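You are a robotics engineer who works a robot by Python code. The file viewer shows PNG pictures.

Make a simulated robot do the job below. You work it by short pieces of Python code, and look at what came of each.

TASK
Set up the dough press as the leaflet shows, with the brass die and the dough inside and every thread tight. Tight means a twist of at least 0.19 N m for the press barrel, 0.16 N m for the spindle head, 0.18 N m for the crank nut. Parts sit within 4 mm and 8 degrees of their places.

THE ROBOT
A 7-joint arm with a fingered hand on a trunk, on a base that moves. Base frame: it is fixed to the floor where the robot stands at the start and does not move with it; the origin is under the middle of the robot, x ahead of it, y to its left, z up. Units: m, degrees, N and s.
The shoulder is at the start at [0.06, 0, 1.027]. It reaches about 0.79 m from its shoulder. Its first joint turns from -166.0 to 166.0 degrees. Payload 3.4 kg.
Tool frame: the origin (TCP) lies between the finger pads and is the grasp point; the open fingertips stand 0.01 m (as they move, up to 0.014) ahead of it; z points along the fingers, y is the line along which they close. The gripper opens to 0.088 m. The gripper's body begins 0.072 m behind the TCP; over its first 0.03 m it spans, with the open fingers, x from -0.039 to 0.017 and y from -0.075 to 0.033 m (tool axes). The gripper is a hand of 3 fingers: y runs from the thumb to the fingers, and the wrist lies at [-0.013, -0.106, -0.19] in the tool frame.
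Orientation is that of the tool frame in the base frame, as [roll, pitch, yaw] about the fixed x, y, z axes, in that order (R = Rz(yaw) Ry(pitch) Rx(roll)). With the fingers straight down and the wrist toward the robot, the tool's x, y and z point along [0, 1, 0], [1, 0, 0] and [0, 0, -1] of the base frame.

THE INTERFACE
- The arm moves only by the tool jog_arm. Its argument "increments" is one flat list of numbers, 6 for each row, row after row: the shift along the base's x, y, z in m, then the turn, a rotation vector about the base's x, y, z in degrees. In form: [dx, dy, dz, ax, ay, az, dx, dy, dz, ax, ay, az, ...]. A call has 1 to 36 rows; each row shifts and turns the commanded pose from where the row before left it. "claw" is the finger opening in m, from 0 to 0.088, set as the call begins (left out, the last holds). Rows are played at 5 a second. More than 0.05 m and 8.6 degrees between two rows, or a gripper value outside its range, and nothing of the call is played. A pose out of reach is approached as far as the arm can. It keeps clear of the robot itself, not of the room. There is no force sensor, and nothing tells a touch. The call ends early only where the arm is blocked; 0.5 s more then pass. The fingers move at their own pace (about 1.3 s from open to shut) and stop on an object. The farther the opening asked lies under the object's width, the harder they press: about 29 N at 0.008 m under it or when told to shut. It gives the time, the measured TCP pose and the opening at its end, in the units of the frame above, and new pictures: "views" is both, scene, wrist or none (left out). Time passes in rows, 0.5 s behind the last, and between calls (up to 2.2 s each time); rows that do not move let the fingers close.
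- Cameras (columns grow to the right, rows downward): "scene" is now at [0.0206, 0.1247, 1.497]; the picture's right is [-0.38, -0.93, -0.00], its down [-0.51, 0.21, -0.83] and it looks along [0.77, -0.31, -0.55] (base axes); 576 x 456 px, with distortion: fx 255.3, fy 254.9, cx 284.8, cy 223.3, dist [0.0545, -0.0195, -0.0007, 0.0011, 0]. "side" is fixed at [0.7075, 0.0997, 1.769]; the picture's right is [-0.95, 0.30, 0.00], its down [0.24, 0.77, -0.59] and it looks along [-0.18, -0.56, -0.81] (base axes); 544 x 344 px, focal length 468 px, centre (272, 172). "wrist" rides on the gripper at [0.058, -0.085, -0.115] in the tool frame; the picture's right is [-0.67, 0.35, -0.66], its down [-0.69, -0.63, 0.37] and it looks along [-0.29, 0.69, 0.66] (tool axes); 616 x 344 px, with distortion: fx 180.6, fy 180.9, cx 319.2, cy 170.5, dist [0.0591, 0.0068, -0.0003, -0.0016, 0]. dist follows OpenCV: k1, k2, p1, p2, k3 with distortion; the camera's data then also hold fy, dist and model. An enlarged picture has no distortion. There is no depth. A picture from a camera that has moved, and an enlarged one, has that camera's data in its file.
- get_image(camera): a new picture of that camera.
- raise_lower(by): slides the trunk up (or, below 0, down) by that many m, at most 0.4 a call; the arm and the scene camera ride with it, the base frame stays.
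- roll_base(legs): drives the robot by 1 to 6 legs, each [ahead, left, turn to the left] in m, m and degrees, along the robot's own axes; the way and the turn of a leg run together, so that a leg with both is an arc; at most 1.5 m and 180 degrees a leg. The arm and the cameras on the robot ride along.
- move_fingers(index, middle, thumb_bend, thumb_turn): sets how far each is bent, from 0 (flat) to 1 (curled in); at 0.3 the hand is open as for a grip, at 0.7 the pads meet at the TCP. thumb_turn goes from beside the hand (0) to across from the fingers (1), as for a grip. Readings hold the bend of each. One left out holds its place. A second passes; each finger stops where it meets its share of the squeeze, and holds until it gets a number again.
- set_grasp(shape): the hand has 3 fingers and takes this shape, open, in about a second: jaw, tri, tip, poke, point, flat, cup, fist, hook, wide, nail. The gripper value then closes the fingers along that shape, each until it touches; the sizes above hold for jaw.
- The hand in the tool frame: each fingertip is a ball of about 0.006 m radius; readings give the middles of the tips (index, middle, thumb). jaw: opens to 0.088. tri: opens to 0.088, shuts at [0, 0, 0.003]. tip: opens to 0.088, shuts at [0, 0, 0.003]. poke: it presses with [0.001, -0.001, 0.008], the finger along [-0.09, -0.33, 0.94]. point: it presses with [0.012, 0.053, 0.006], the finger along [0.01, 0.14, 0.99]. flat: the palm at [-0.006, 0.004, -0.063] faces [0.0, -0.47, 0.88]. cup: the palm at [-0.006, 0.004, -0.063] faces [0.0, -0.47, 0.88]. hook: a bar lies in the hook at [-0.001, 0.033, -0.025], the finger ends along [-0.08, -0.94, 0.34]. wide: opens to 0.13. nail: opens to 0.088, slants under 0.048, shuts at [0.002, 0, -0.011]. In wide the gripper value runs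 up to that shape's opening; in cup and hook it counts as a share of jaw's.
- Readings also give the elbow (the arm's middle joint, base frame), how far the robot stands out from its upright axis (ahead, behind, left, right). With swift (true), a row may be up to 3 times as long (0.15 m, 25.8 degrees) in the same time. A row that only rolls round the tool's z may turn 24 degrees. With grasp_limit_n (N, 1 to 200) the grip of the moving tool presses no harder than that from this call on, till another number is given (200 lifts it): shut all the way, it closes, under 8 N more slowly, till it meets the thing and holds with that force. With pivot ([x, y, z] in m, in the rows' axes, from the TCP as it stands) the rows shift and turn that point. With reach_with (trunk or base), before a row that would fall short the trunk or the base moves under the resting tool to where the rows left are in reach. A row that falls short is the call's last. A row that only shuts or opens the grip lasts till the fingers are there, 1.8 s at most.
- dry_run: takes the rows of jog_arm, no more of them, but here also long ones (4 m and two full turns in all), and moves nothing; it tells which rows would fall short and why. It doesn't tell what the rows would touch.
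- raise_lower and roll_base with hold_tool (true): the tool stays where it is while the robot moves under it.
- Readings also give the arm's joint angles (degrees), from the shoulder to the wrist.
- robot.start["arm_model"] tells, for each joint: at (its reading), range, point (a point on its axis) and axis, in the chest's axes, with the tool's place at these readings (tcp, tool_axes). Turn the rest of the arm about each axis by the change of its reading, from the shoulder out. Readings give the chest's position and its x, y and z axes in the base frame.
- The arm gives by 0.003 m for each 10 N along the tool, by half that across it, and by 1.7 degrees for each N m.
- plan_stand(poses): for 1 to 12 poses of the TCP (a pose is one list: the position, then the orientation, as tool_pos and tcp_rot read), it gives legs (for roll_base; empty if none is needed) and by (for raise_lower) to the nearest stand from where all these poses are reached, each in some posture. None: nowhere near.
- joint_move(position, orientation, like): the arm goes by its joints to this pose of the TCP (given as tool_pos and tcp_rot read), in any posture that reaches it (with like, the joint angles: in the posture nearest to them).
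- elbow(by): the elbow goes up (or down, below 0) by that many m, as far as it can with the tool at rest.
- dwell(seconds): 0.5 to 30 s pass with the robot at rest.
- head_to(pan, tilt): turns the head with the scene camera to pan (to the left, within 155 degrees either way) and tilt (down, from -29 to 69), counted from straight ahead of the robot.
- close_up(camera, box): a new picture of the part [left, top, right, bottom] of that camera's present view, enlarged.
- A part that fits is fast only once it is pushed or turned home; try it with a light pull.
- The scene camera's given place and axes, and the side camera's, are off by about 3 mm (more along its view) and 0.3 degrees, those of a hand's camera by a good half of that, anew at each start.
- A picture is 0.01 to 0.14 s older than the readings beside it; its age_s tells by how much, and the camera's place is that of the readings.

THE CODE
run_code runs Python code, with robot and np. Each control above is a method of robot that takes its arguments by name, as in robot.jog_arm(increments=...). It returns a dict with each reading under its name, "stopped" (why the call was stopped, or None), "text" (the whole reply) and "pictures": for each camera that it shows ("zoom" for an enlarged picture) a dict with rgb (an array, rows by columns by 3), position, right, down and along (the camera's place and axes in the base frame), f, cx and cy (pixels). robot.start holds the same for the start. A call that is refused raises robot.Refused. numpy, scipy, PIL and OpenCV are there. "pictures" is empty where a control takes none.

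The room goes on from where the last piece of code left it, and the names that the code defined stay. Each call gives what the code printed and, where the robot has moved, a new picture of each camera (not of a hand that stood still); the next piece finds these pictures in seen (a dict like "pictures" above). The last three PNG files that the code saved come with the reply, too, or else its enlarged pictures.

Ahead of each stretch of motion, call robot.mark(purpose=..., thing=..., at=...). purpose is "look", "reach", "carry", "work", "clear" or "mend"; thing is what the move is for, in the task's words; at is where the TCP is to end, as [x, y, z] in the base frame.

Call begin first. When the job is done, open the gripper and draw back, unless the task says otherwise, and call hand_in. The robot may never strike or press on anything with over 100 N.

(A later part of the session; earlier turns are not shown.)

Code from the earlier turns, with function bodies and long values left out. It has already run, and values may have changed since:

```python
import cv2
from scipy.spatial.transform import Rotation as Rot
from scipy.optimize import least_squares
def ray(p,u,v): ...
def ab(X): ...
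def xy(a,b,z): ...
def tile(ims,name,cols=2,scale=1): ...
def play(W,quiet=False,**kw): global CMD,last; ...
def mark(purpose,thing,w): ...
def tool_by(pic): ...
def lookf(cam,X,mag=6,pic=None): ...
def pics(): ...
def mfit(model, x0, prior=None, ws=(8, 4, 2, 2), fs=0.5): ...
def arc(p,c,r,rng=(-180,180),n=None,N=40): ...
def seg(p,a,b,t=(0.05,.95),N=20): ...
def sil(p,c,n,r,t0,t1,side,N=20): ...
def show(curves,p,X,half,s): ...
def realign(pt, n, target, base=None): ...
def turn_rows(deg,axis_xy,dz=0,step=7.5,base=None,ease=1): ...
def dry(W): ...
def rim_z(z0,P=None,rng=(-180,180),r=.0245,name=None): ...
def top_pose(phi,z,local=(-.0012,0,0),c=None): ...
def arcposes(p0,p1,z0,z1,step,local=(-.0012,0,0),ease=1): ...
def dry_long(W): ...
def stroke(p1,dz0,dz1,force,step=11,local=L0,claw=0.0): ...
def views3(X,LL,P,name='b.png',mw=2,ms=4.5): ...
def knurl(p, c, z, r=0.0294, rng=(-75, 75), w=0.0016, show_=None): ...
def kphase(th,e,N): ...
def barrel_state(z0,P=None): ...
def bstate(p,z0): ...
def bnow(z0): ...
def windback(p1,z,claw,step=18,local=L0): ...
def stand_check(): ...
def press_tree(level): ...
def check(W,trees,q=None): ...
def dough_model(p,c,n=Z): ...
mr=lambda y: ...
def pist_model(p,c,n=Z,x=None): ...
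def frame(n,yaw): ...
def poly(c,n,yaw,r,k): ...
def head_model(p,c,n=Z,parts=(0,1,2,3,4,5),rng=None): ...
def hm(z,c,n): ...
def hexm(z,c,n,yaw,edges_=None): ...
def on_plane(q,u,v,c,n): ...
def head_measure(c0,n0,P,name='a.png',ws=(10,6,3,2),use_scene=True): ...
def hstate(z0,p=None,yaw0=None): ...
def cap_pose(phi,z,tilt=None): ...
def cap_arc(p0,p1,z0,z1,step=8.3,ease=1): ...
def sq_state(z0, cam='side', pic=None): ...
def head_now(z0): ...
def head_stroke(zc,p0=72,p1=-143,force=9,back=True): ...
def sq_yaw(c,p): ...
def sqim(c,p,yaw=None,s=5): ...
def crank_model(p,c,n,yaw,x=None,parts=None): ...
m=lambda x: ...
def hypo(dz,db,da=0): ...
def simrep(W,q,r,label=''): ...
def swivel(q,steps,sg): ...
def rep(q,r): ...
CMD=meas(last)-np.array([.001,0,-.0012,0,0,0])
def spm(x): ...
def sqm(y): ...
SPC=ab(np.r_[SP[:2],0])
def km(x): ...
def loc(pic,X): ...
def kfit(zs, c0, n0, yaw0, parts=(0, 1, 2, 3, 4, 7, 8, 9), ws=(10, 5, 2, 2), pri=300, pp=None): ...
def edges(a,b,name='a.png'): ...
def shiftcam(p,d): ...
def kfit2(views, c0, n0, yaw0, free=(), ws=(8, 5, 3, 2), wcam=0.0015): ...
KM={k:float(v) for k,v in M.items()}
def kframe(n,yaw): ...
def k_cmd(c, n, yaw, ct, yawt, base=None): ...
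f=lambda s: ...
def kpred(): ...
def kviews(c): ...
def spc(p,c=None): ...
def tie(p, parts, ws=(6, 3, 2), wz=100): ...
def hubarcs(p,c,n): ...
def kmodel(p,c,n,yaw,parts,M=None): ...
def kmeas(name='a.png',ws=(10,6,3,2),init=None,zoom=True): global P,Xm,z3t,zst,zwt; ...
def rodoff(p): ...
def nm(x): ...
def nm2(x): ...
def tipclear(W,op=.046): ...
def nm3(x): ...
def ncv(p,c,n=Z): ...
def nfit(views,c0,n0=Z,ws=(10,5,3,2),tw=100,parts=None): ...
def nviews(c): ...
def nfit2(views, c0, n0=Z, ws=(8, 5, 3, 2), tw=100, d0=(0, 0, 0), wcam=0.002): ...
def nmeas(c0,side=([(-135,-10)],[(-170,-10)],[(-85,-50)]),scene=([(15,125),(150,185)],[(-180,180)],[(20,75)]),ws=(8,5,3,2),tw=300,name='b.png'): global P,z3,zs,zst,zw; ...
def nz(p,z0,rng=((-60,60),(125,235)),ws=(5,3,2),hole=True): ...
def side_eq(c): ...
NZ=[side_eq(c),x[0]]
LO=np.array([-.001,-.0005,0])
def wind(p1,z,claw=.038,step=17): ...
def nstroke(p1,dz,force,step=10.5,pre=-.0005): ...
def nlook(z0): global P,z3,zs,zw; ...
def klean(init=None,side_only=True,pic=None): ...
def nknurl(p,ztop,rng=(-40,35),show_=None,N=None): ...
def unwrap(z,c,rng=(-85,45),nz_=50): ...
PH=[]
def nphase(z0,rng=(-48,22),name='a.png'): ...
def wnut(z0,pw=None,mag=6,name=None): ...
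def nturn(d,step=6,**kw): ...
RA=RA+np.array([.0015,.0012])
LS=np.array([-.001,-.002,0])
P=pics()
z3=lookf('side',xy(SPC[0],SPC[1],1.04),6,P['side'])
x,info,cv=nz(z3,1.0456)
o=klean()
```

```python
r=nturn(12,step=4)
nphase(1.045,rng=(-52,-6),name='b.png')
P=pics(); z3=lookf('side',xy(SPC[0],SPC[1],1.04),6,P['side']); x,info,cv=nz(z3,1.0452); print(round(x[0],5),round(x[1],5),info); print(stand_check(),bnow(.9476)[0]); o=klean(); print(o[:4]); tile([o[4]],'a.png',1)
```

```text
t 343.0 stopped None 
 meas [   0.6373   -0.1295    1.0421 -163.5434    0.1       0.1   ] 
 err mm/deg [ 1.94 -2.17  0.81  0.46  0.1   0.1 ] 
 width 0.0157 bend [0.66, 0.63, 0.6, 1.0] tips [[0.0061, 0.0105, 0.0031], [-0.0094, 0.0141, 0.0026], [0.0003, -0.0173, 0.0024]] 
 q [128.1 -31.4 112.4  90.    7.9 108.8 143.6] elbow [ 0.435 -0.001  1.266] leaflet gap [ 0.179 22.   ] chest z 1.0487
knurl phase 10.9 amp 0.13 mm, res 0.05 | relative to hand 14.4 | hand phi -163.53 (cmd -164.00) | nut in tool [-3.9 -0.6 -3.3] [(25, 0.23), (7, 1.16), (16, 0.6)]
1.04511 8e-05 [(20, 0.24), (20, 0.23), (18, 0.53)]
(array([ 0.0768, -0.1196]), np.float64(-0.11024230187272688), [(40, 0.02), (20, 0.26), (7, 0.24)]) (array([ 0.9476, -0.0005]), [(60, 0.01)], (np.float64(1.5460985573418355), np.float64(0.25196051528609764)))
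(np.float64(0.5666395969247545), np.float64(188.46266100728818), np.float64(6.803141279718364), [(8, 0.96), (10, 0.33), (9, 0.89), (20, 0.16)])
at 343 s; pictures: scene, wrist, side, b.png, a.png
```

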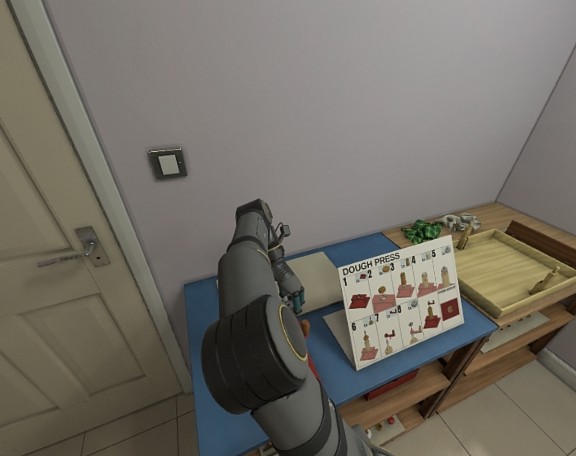

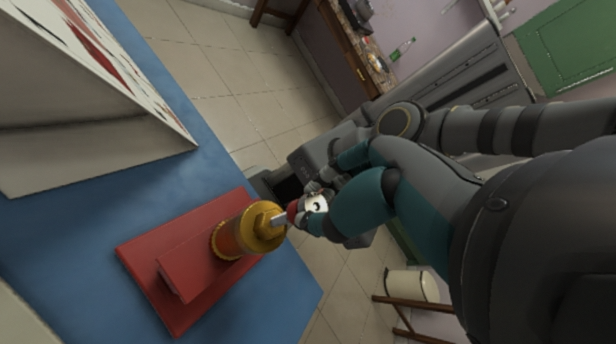

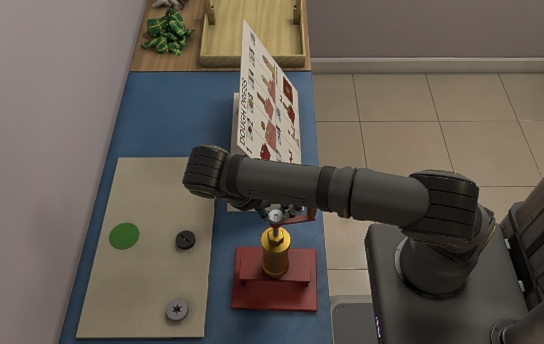

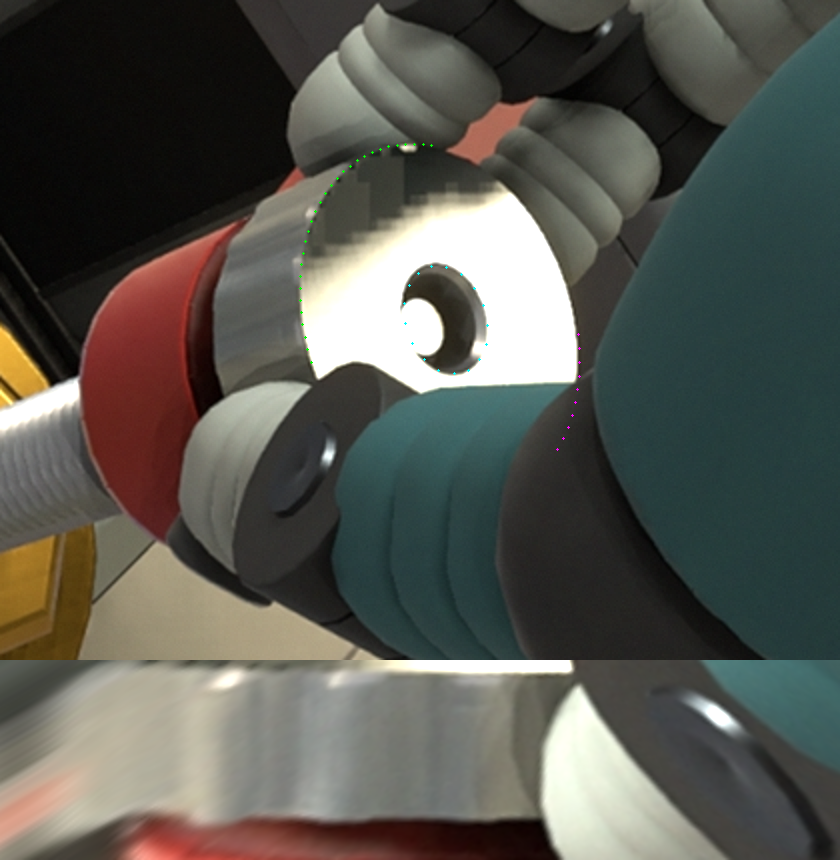

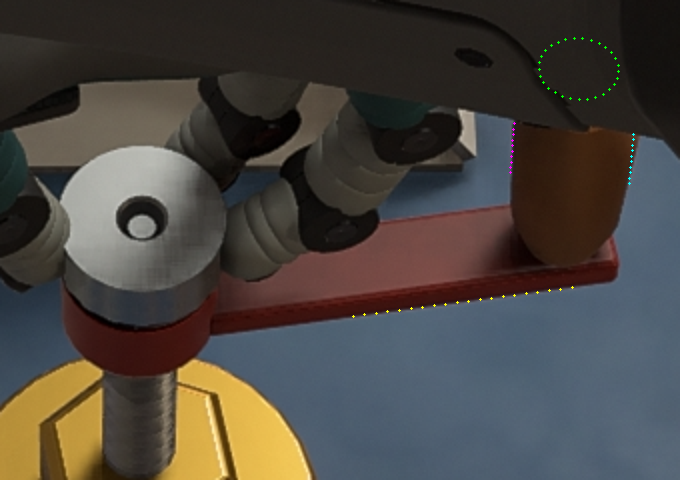

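```python
r=nturn(14,step=5)
nphase(1.045,rng=(-52,-6),name='a.png'); A_=PH[-1]
r=play([CMD,CMD],claw=.038)
nphase(1.045,rng=(-52,-6),name='b.png'); B_=PH[-1]
def regrot(pa,pb,mask=None):
    # rotation of the hand between two hand-camera pictures, from far features
    ga=cv2.cvtColor(pa['rgb'],cv2.COLOR_RGB2GRAY); gb=cv2.cvtColor(pb['rgb'],cv2.COLOR_RGB2GRAY)
    m=np.zeros_like(ga); m[:, :290]=255; m[:120,:480]=255
    pts=cv2.goodFeaturesToTrack(ga,300,.01,5,mask=m); q,st,er=cv2.calcOpticalFlowPyrLK(ga,gb,pts,None,winSize=(15,15),maxLevel=2)
    pts=pts[st[:,0]==1,0]; q=q[st[:,0]==1,0]; ref=dict(pa)
    da=np.array([ray(ref,*u)[1] for u in pts]); db=np.array([ray(ref,*u)[1] for u in q]); o=np.array(pa['position'])
    # depth guess: table top or floor
    t=np.where(da[:,2]<-.05,(0.77-o[2])/np.minimum(da[:,2],-.05),3.); X=o+da*t[:,None]; ab_=np.array([ab(x) for x in X]); far=(ab_[:,0]<.53)|(da[:,2]>=-.05); t[far]=np.minimum(3,-o[2]/np.minimum(da[far,2],-.05)); X=o+da*t[:,None]
    p,R=tool_by(pa)
    def f(x):
        dR=Rot.from_rotvec(x[:3]).as_matrix(); o2=p+dR@(o-p)+x[3:]; v=(X-o2)@dR; v/=np.linalg.norm(v,axis=1)[:,None]; return np.r_[((v-db)*180).ravel(),x[3:]*20]
    s=least_squares(f,np.zeros(6),loss='cauchy',f_scale=.15); return np.degrees(ab(s.x[:3])).round(3),(R.T@s.x[3:]*1000).round(2),len(pts)
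print('turn (deg, table axes), shift (mm, tool axes)',regrot(A_['pw'],B_['pw']))
```

```text
t 344.3 stopped None 
 meas [   0.6368   -0.1294    1.0409 -177.5434   -0.2       0.2   ] 
 err mm/deg [ 1.72 -2.57 -0.36  0.46 -0.2   0.2 ] 
 width 0.0157 bend [0.66, 0.63, 0.59, 1.0] tips [[0.0061, 0.0105, 0.0031], [-0.0094, 0.0141, 0.0026], [0.0002, -0.0169, 0.0014]] 
 q [132.7 -33.7 111.9  87.9  15.4 113.1 152.6] elbow [ 0.45  -0.006  1.257] leaflet gap [ 0.16 22.  ] chest z 1.0484
knurl phase 15.0 amp 0.12 mm, res 0.05 | relative to hand 12.6 | hand phi -177.57 (cmd -178.00) | nut in tool [-3.6 -0.6 -3.3] [(26, 0.12), (5, 1.46), (15, 0.45)]
t 345.8 stopped None 
 meas [   0.6375   -0.1275    1.0408 -177.6434   -0.2       0.2   ] 
 err mm/deg [ 2.48 -0.65 -0.46  0.36 -0.2   0.2 ] 
 width 0.038 bend [0.53, 0.53, 0.52, 1.0] tips [[0.005, 0.0253, 0.0032], [-0.0103, 0.0243, 0.0029], [0.0, -0.0251, 0.002]] 
 q [132.6 -33.7 111.9  87.9  15.6 113.2 152.8] elbow [ 0.45  -0.006  1.257] leaflet gap [ 0.161 22.   ] chest z 1.0487
knurl phase 14.4 amp 0.13 mm, res 0.04 | relative to hand 12.0 | hand phi -177.65 (cmd -178.00) | nut in tool [-2.1 -0.  -2. ] [(30, 0.02), (10, 0.26), (16, 0.99)]
turn (deg, table axes), shift (mm, tool axes) (array([ 0.078, -0.01 , -0.168]), array([-1.75, -0.1 , -0.55]), 242)
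at 346 s; pictures: scene, wrist, side, a.png, b.png
```

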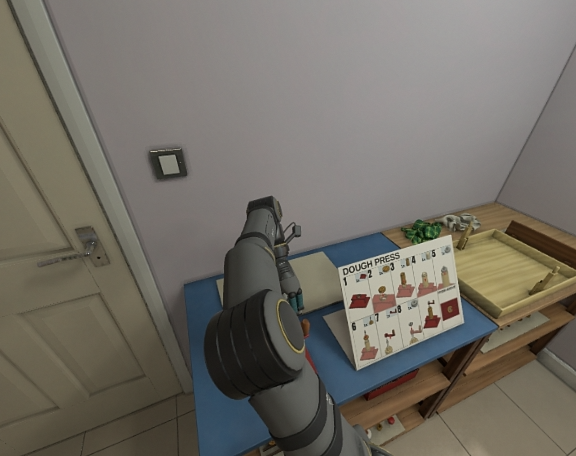

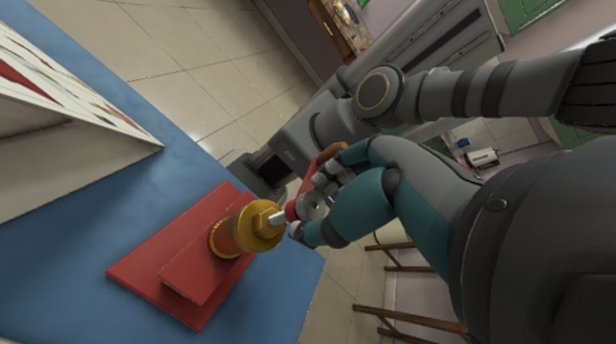

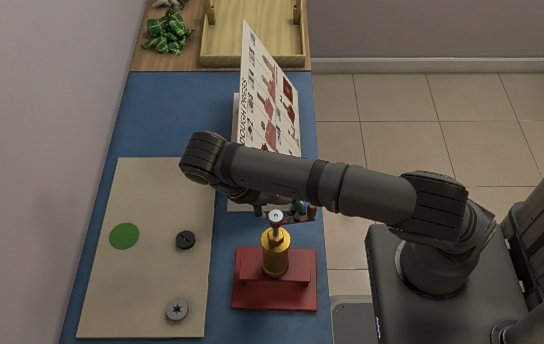

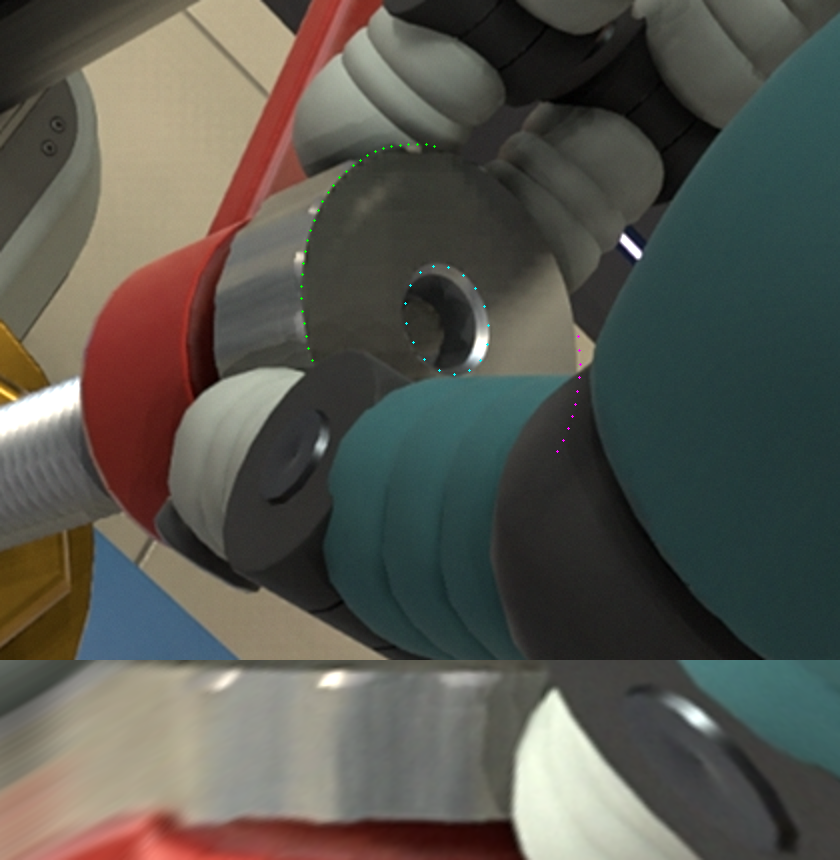

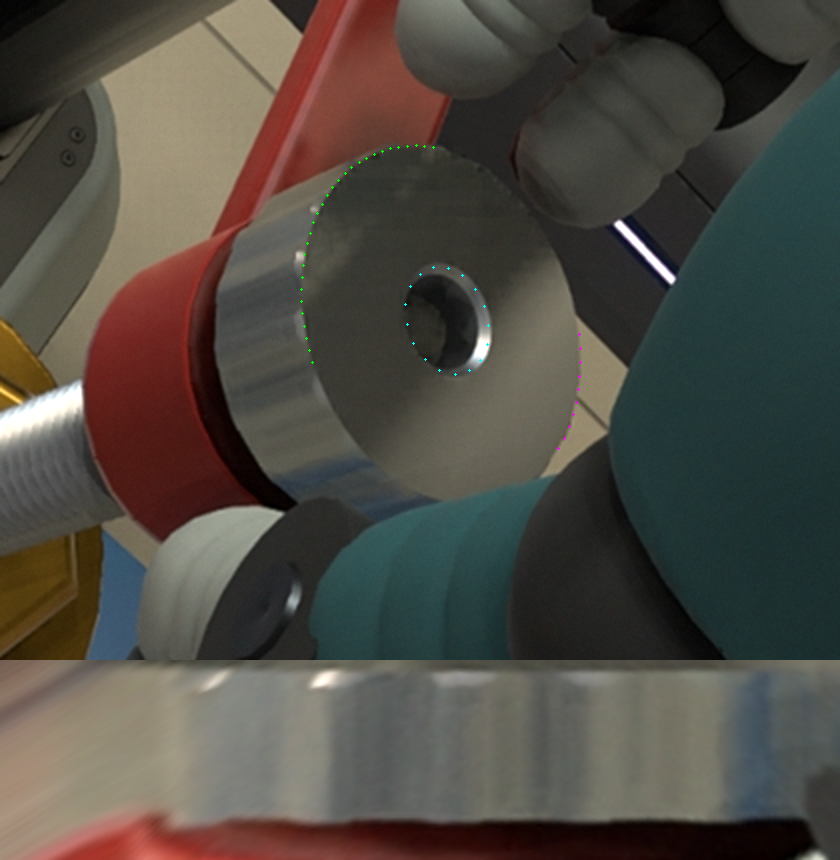

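```python
P=pics(); z3=lookf('side',xy(SPC[0],SPC[1],1.04),6,P['side']); x,info,cv=nz(z3,1.0452); print('nut side z',round(x[0],5),info); NZ.append(x[0])
b=CMD.copy(); Wb=arcposes(b[3],115,b[2],1.0412,17,LO,ease=2); Wb[-1]=top_pose(115,1.0412,LS); print(dry(Wb))
r=play(Wb)
c,n=nmeas(xy(SPC[0],SPC[1],1.0447),tw=3000)
o=klean(); print(o[:4]); nphase(1.0447,rng=(-52,-6)); tile([o[4]],'c.png',1)
```

```text
nut side z 1.04524 [(20, 0.2), (20, 0.28), (18, 0.49)]
every row is in reach
t 350.4 stopped None 
 meas [  0.6367  -0.125    1.0424 115.3566  -0.3     -0.2   ] 
 err mm/deg [ 1.46 -0.54  1.2   0.36 -0.3  -0.2 ] 
 width 0.0381 bend [0.53, 0.53, 0.52, 1.0] tips [[0.005, 0.0253, 0.0032], [-0.0103, 0.0243, 0.0029], [0.0, -0.0251, 0.002]] 
 q [ 72.2  78.4 112.5  96.9 -36.6 103.4 -74.1] elbow [ 0.43  -0.329  1.115] leaflet gap [ 0.141 28.   ] chest z 1.0504
nut top [ 0.638  -0.1273  1.0445] off mm [ 0.   -0.32] lean [-0. -0.] [(17, 0.26), (8, 0.76), (5, 0.25), (14, 0.47), (6, 0.12), (18, 0.37), (7, 0.22)]
(np.float64(-1.2961870113811313), np.float64(187.87309884849904), np.float64(0.006571598789494125), [(28, 0.88), (10, 0.23), (10, 0.86), (20, 0.22)])
knurl phase 14.4 amp 0.16 mm, res 0.08 | relative to hand 18.8 | hand phi 115.58 (cmd 115.00) | nut in tool [-1.3  1.  -1. ] [(28, 0.02), (10, 0.01), (16, 1.11)]
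at 350 s; pictures: scene, wrist, side, b.png, a.png, c.png
```

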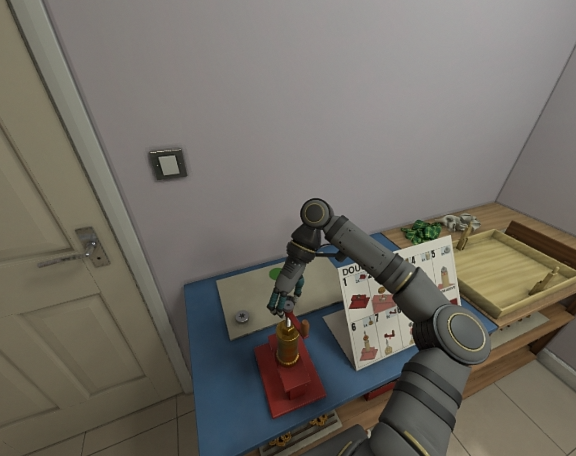

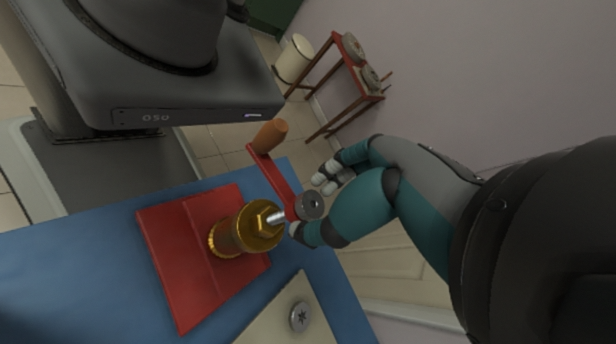

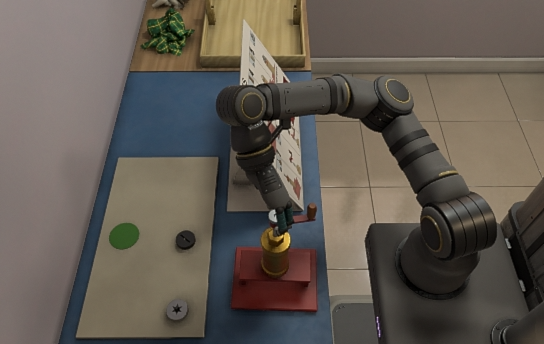

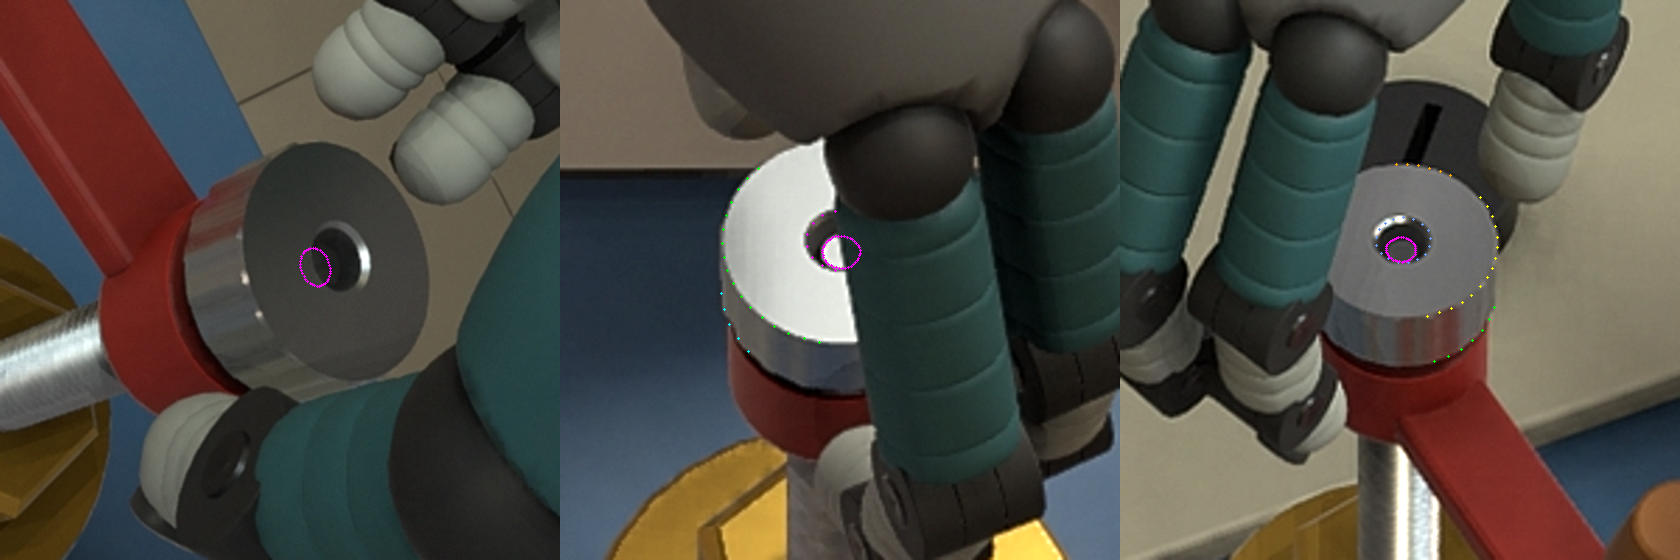

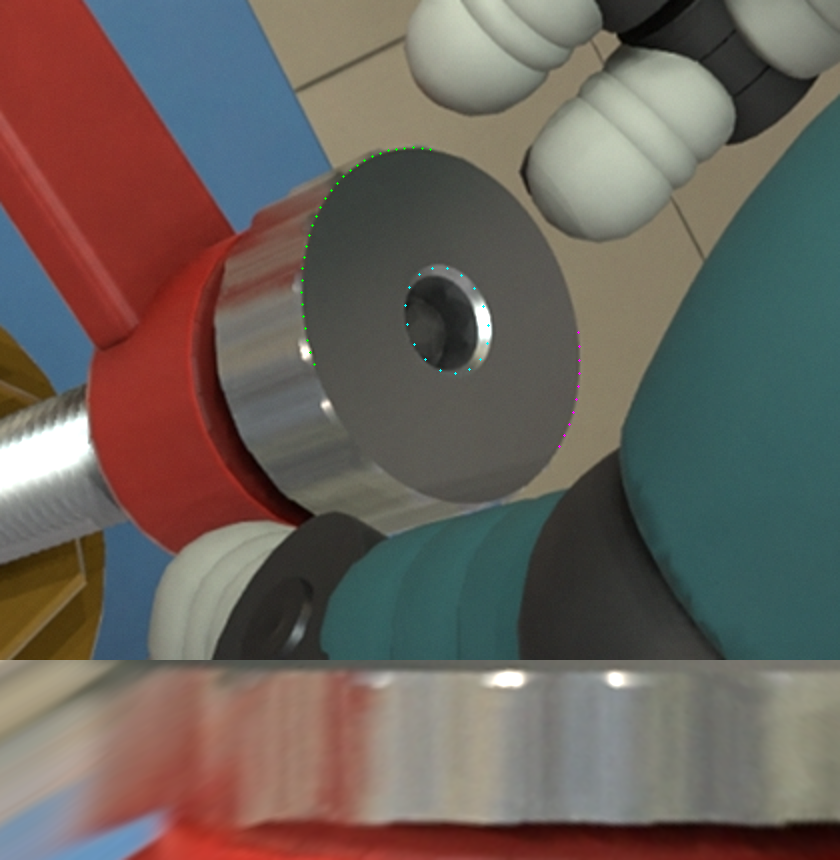

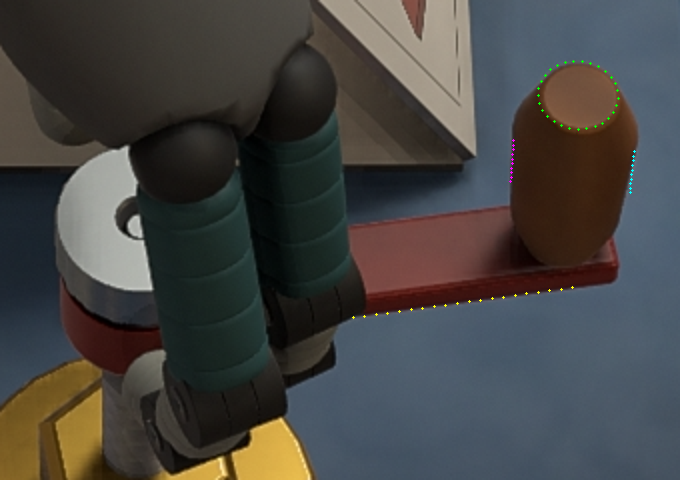

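```python
def kstate(name='a.png',armparts=('arm',)):
    c0=xy(SPC[0],SPC[1],1.0309); X=c0+xy(-.035,-.004,0); P=pics(); a=lookf('side',X,6,P['side']); s=lookf('scene',X,6,P['scene'])
    def un(x): n=np.r_[x[3]*10,x[4]*10,1.]; return np.array(x[:3]),n/np.linalg.norm(n),x[5]*1000
    def m(x):
        c,n,y=un(x); e1,e2=frame(n,y); L=kmodel(a,c,n,y,('ktop','kside'))+kmodel(s,c,n,y,('ktop','kside','arm','end'))
        L+=[seg(a,c-n*KM['hb']+e1*.035-e2*KM['w'],c-n*KM['hb']+e1*.068-e2*KM['w']),seg(a,c-n*KM['ha']+e1*.037+e2*KM['w'],c-n*KM['ha']+e1*.055+e2*KM['w']),arc(a,c-n*.014,.0119,(-75,0),n=n,N=14),sil(s,c,n,.012,-.012,-.003,1,8),sil(s,c,n,.012,-.012,-.003,-1,8)]
        return L
    x0=np.r_[c0,0,0,.189]; x,info=mfit(m,x0,prior=lambda x:(x-x0)*np.r_[300,300,100,30,30,30],ws=(8,5,3,2)); c,n,y=un(x)
    print('hub top',ab(c),'lean',np.degrees(ab(n)[:2]).round(2),'yaw',round(y,2),[e for k,e in info]); tile([show(m(x),z,X,(190,150),2.2) for z in (a,s)],name,2); return c,n,y
o=kstate()
H=None
```

```text
hub top [ 0.6386 -0.1274  1.0316] lean [-0.44  0.02] yaw 188.08 [0.57, 0.63, 0.75, 0.28, 0.22, 0.29, 0.21, 0.26, 0.37, 0.24, 0.27, 0.53, None, 0.18]
at 350 s; pictures: a.png
```

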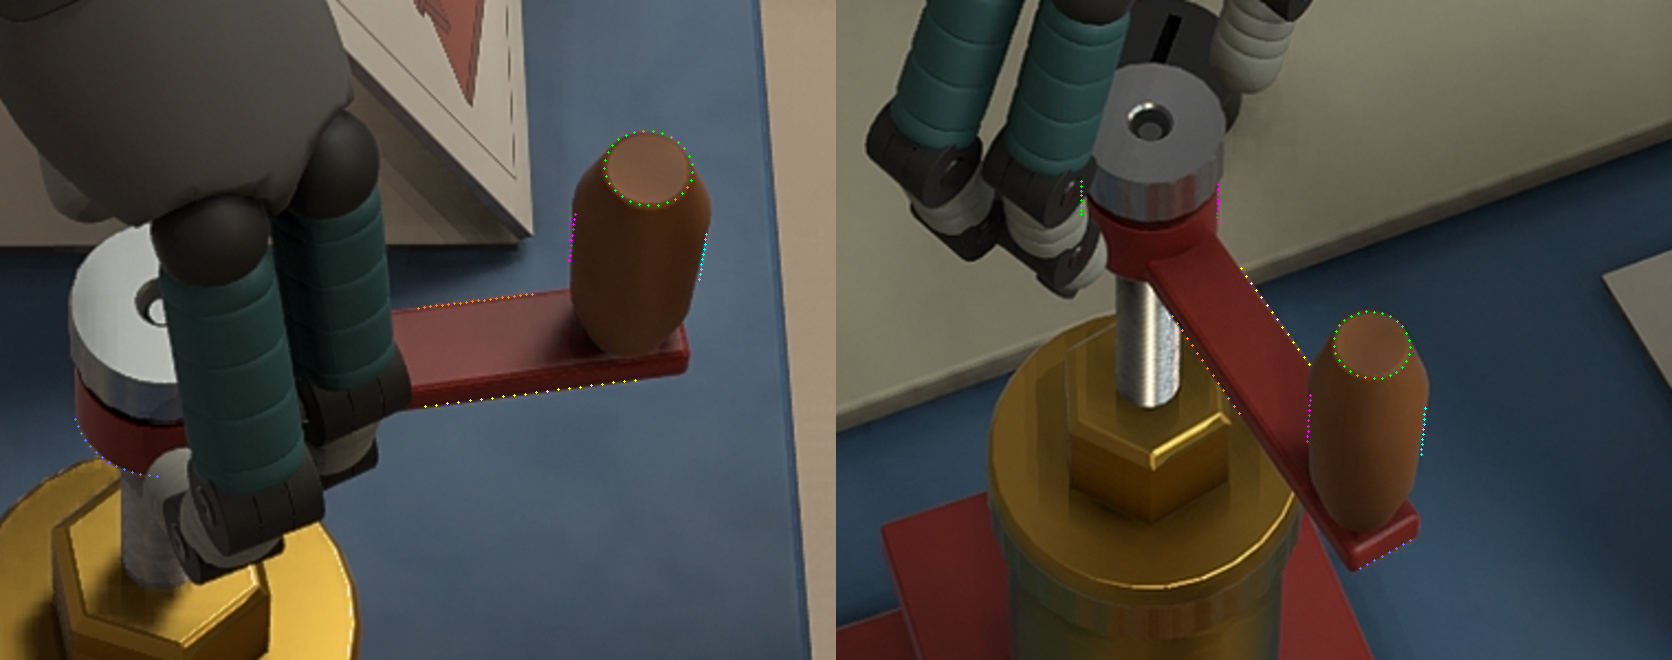

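```python
A0=PH[-1]
b=CMD.copy(); W=np.vstack([[b,b,b],arcposes(b[3],b[3]-30,b[2]-.0003,b[2]-.0005,5,LS,ease=1)]); 
mark('work','crank nut',W[-1])
r=play(W,claw=0.0,grasp_limit_n=22)
nphase(1.0445,rng=(-52,-6),name='b.png')
o=kstate(); print(stand_check(),bnow(.9476)[0])
```

```text
t 353.9 stopped None 
 meas [ 0.6358 -0.1243  1.0426 85.6566  0.      0.    ] 
 err mm/deg [-0.41 -0.58  1.9   0.66  0.    0.  ] 
 width 0.0153 bend [0.63, 0.64, 0.6, 1.0] tips [[0.0039, 0.0138, 0.0022], [-0.0094, 0.013, 0.0028], [-0.0006, -0.0168, 0.0025]] 
 q [ 86.   75.4 113.7 108.4 -37.4  85.1 -53.4] elbow [ 0.367 -0.344  1.132] leaflet gap [ 0.147 28.   ] chest z 1.0504
knurl phase 9.8 amp 0.13 mm, res 0.06 | relative to hand 4.2 | hand phi 85.61 (cmd 85.00) | nut in tool [-2.1  0.2 -2.3] [(30, 0.02), (8, 1.02), (16, 0.74)]
hub top [ 0.6388 -0.1275  1.0314] lean [-0.47 -0.12] yaw 187.26 [0.53, 0.5, 0.49, 0.25, 0.25, 0.13, 0.29, 0.26, 0.38, 0.25, 0.25, 0.23, 0.76, 0.01]
(array([ 0.0333, -0.0926]), np.float64(-0.04482379947726893), [(39, 0.02), (20, 0.03), (16, 0.28)]) (array([ 0.9477, -0.0004]), [(60, 0.01)], (np.float64(1.4522393983148332), np.float64(0.2677644535281623)))
at 354 s; pictures: scene, wrist, side, b.png, a.png
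```

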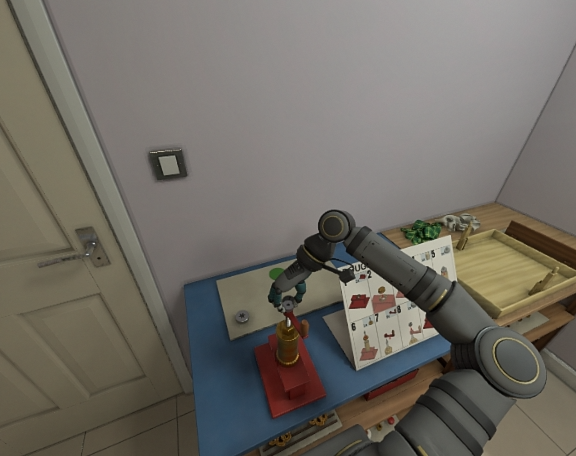

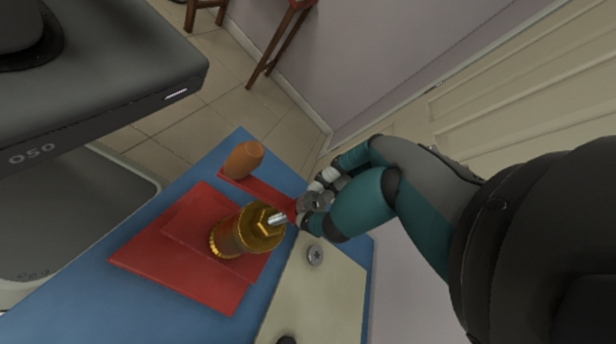

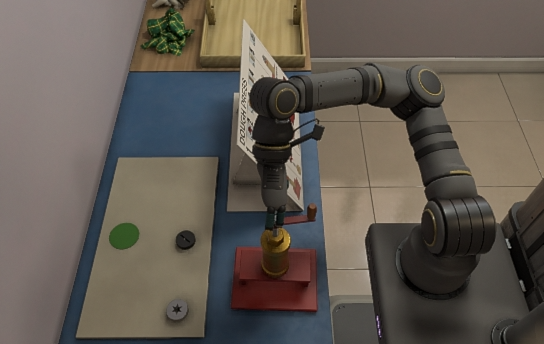

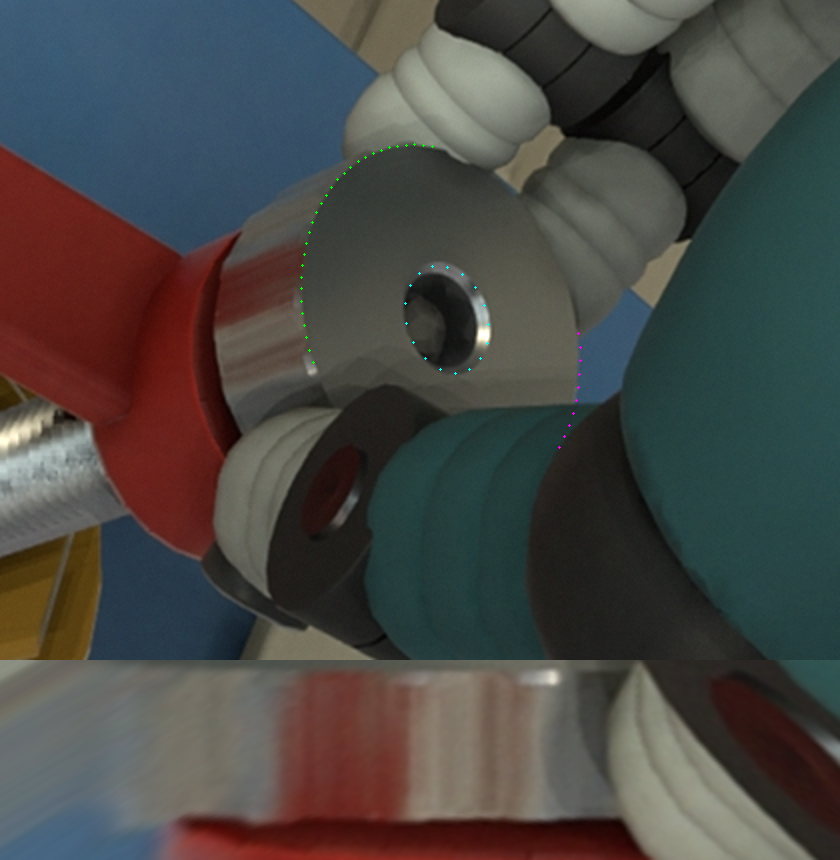

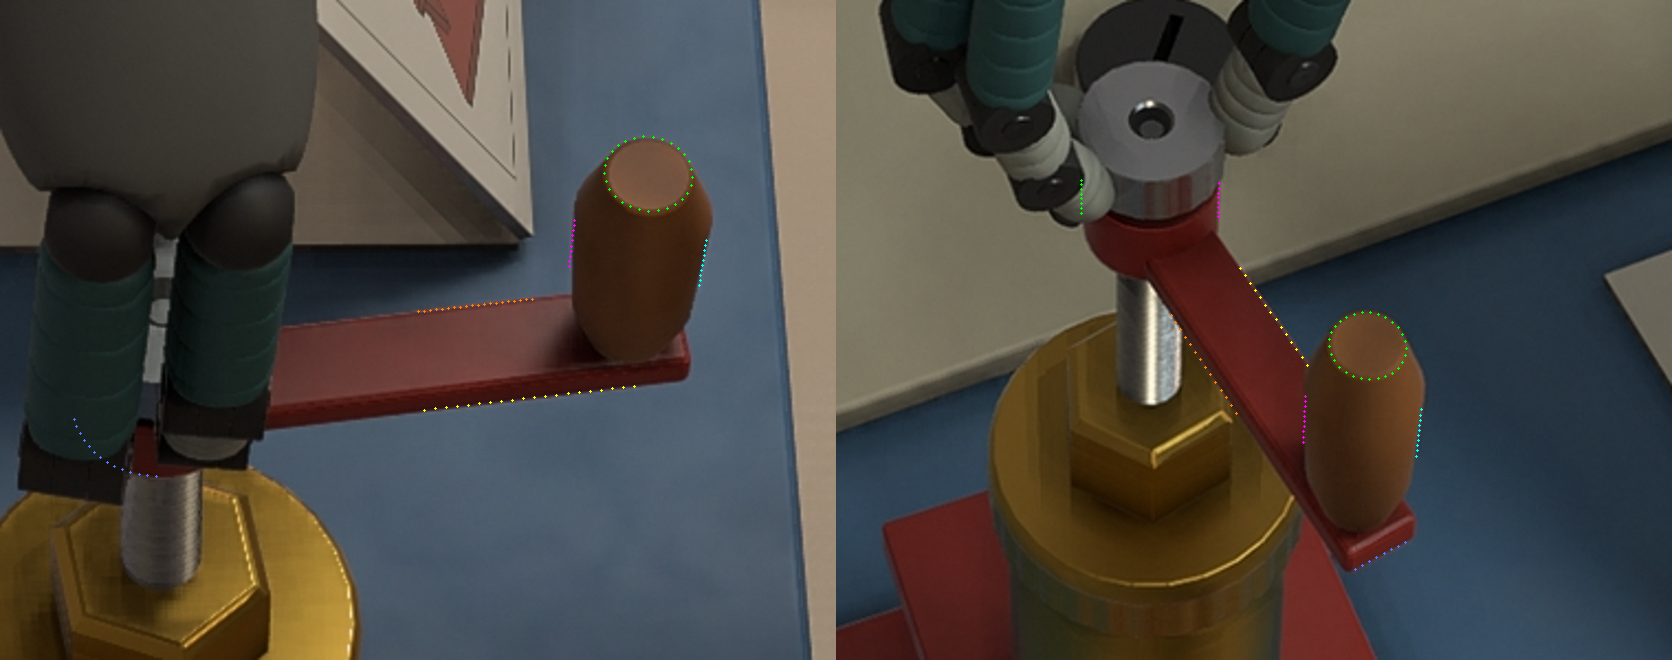

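```python
r=nturn(15,step=4)
nphase(1.0445,rng=(-52,-6),name='b.png')
o=kstate(); print(stand_check(),bnow(.9476)[0])
```

```text
t 355.2 stopped None 
 meas [ 0.6374 -0.1238  1.0418 70.6566 -0.3    -0.2   ] 
 err mm/deg [ 0.64 -0.21  1.14  0.66 -0.3  -0.2 ] 
 width 0.0152 bend [0.64, 0.64, 0.6, 1.0] tips [[0.0044, 0.0135, 0.003], [-0.0094, 0.013, 0.0028], [-0.0029, -0.0166, 0.0018]] 
 q [ 93.1  72.7 114.9 114.7 -38.7  75.8 -41.8] elbow [ 0.339 -0.345  1.143] leaflet gap [ 0.154 28.   ] chest z 1.0513
knurl phase 18.8 amp 0.12 mm, res 0.05 | relative to hand 8.1 | hand phi 70.65 (cmd 70.00) | nut in tool [-2.7  0.3 -2. ] [(30, 0.02), (7, 0.61), (16, 0.84)]
hub top [ 0.6388 -0.1275  1.0312] lean [-0.15 -0.03] yaw 186.89 [0.78, 0.4, 0.5, 0.01, 0.24, 0.0, 0.65, 0.64, 0.37, 0.25, 0.01, 0.3, 0.76, 0.24]
(array([ 0.0401, -0.0974]), np.float64(-0.07664730805642889), [(39, 0.18), (20, 0.41), (10, 0.14)]) (array([ 0.9477, -0.0004]), [(59, 0.01)], (np.float64(1.4032230385924849), np.float64(0.279964475643852)))
at 355 s; pictures: scene, wrist, side, b.png, a.png
```

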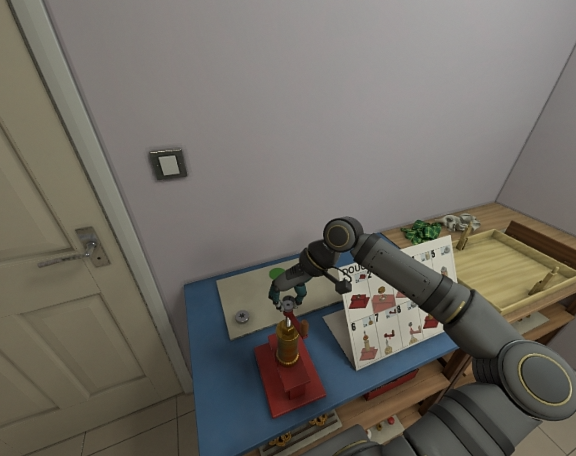

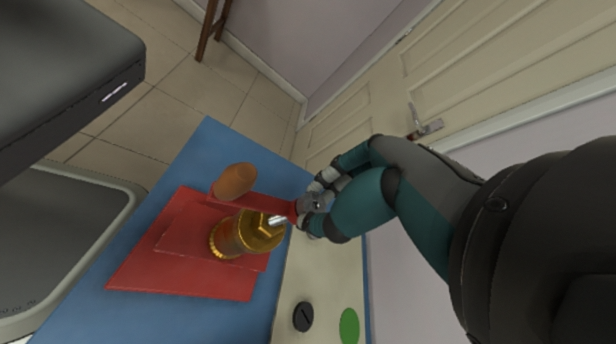

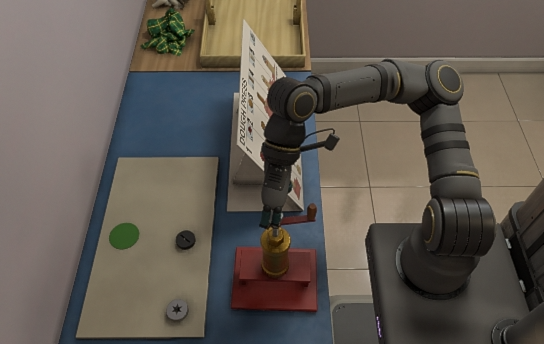

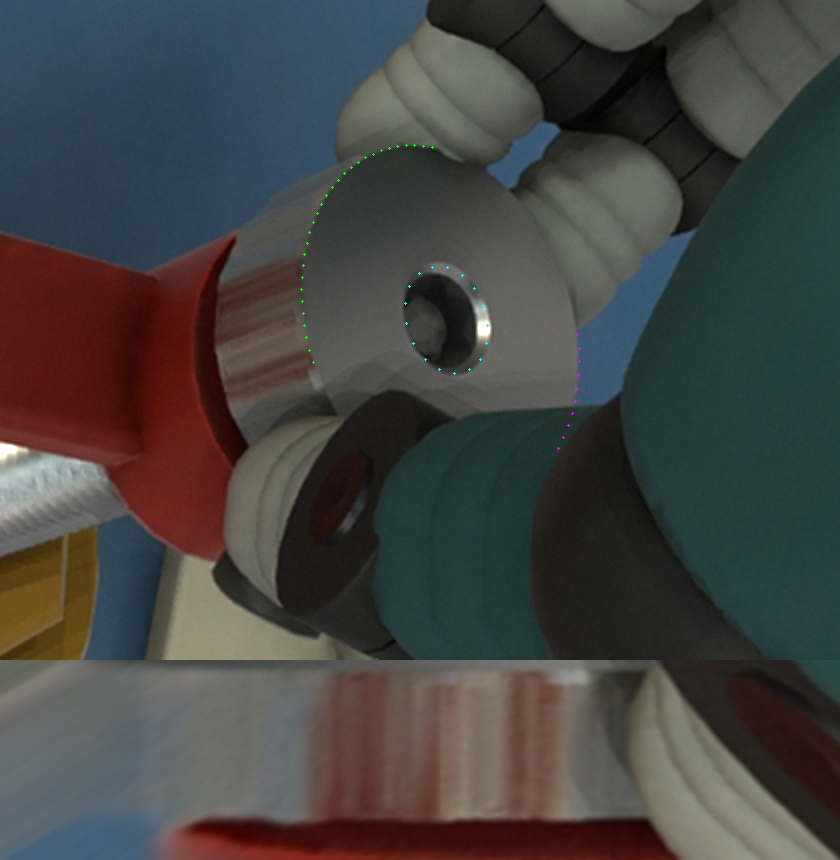

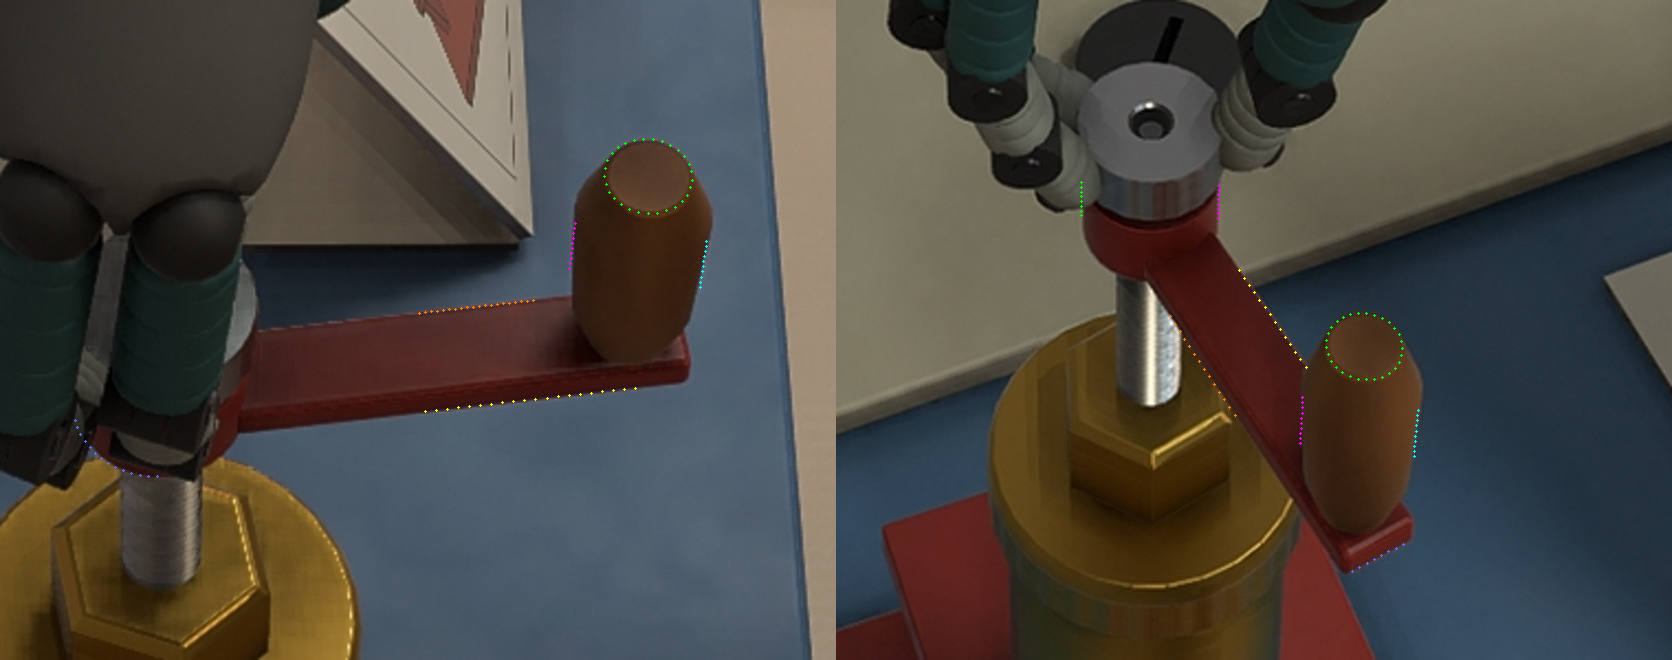

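```python
r=nturn(12,step=3,claw=0.0,grasp_limit_n=26)
nphase(1.0445,rng=(-52,-6),name='b.png')
o=kstate(); print(stand_check(),bnow(.9476)[0])
```

```text
t 356.7 stopped None 
 meas [ 0.6374 -0.1225  1.0422 58.5566  0.      0.    ] 
 err mm/deg [0.2  1.05 1.58 0.56 0.   0.  ] 
 width 0.0153 bend [0.64, 0.64, 0.6, 1.0] tips [[0.0013, 0.0136, 0.0039], [-0.0108, 0.0134, 0.0032], [-0.0018, -0.0166, 0.0025]] 
 q [ 98.2  70.2 116.6 119.5 -40.9  69.3 -30.8] elbow [ 0.317 -0.342  1.151] leaflet gap [ 0.162 28.   ] chest z 1.0503
knurl phase 5.0 amp 0.13 mm, res 0.05 | relative to hand 6.4 | hand phi 58.63 (cmd 58.00) | nut in tool [-3.7  0.3 -1.7] [(30, 0.04), (6, 0.53), (17, 1.0)]
hub top [ 0.6387 -0.1274  1.0313] lean [-0.17 -0.02] yaw 186.62 [0.68, 0.44, 0.5, 0.28, 0.22, 0.02, 0.59, 0.63, 0.5, 0.02, 0.23, 0.38, 0.47, 0.41]
(array([-0.8696, -0.068 ]), np.float64(-0.05469524074943602), [(39, 0.02), (19, 0.02), (19, 1.52)]) (array([ 0.9477, -0.0004]), [(60, 0.01)], (np.float64(1.5258676727088234), np.float64(0.26439335925783963)))
at 357 s; pictures: scene, wrist, side, b.png, a.png
```

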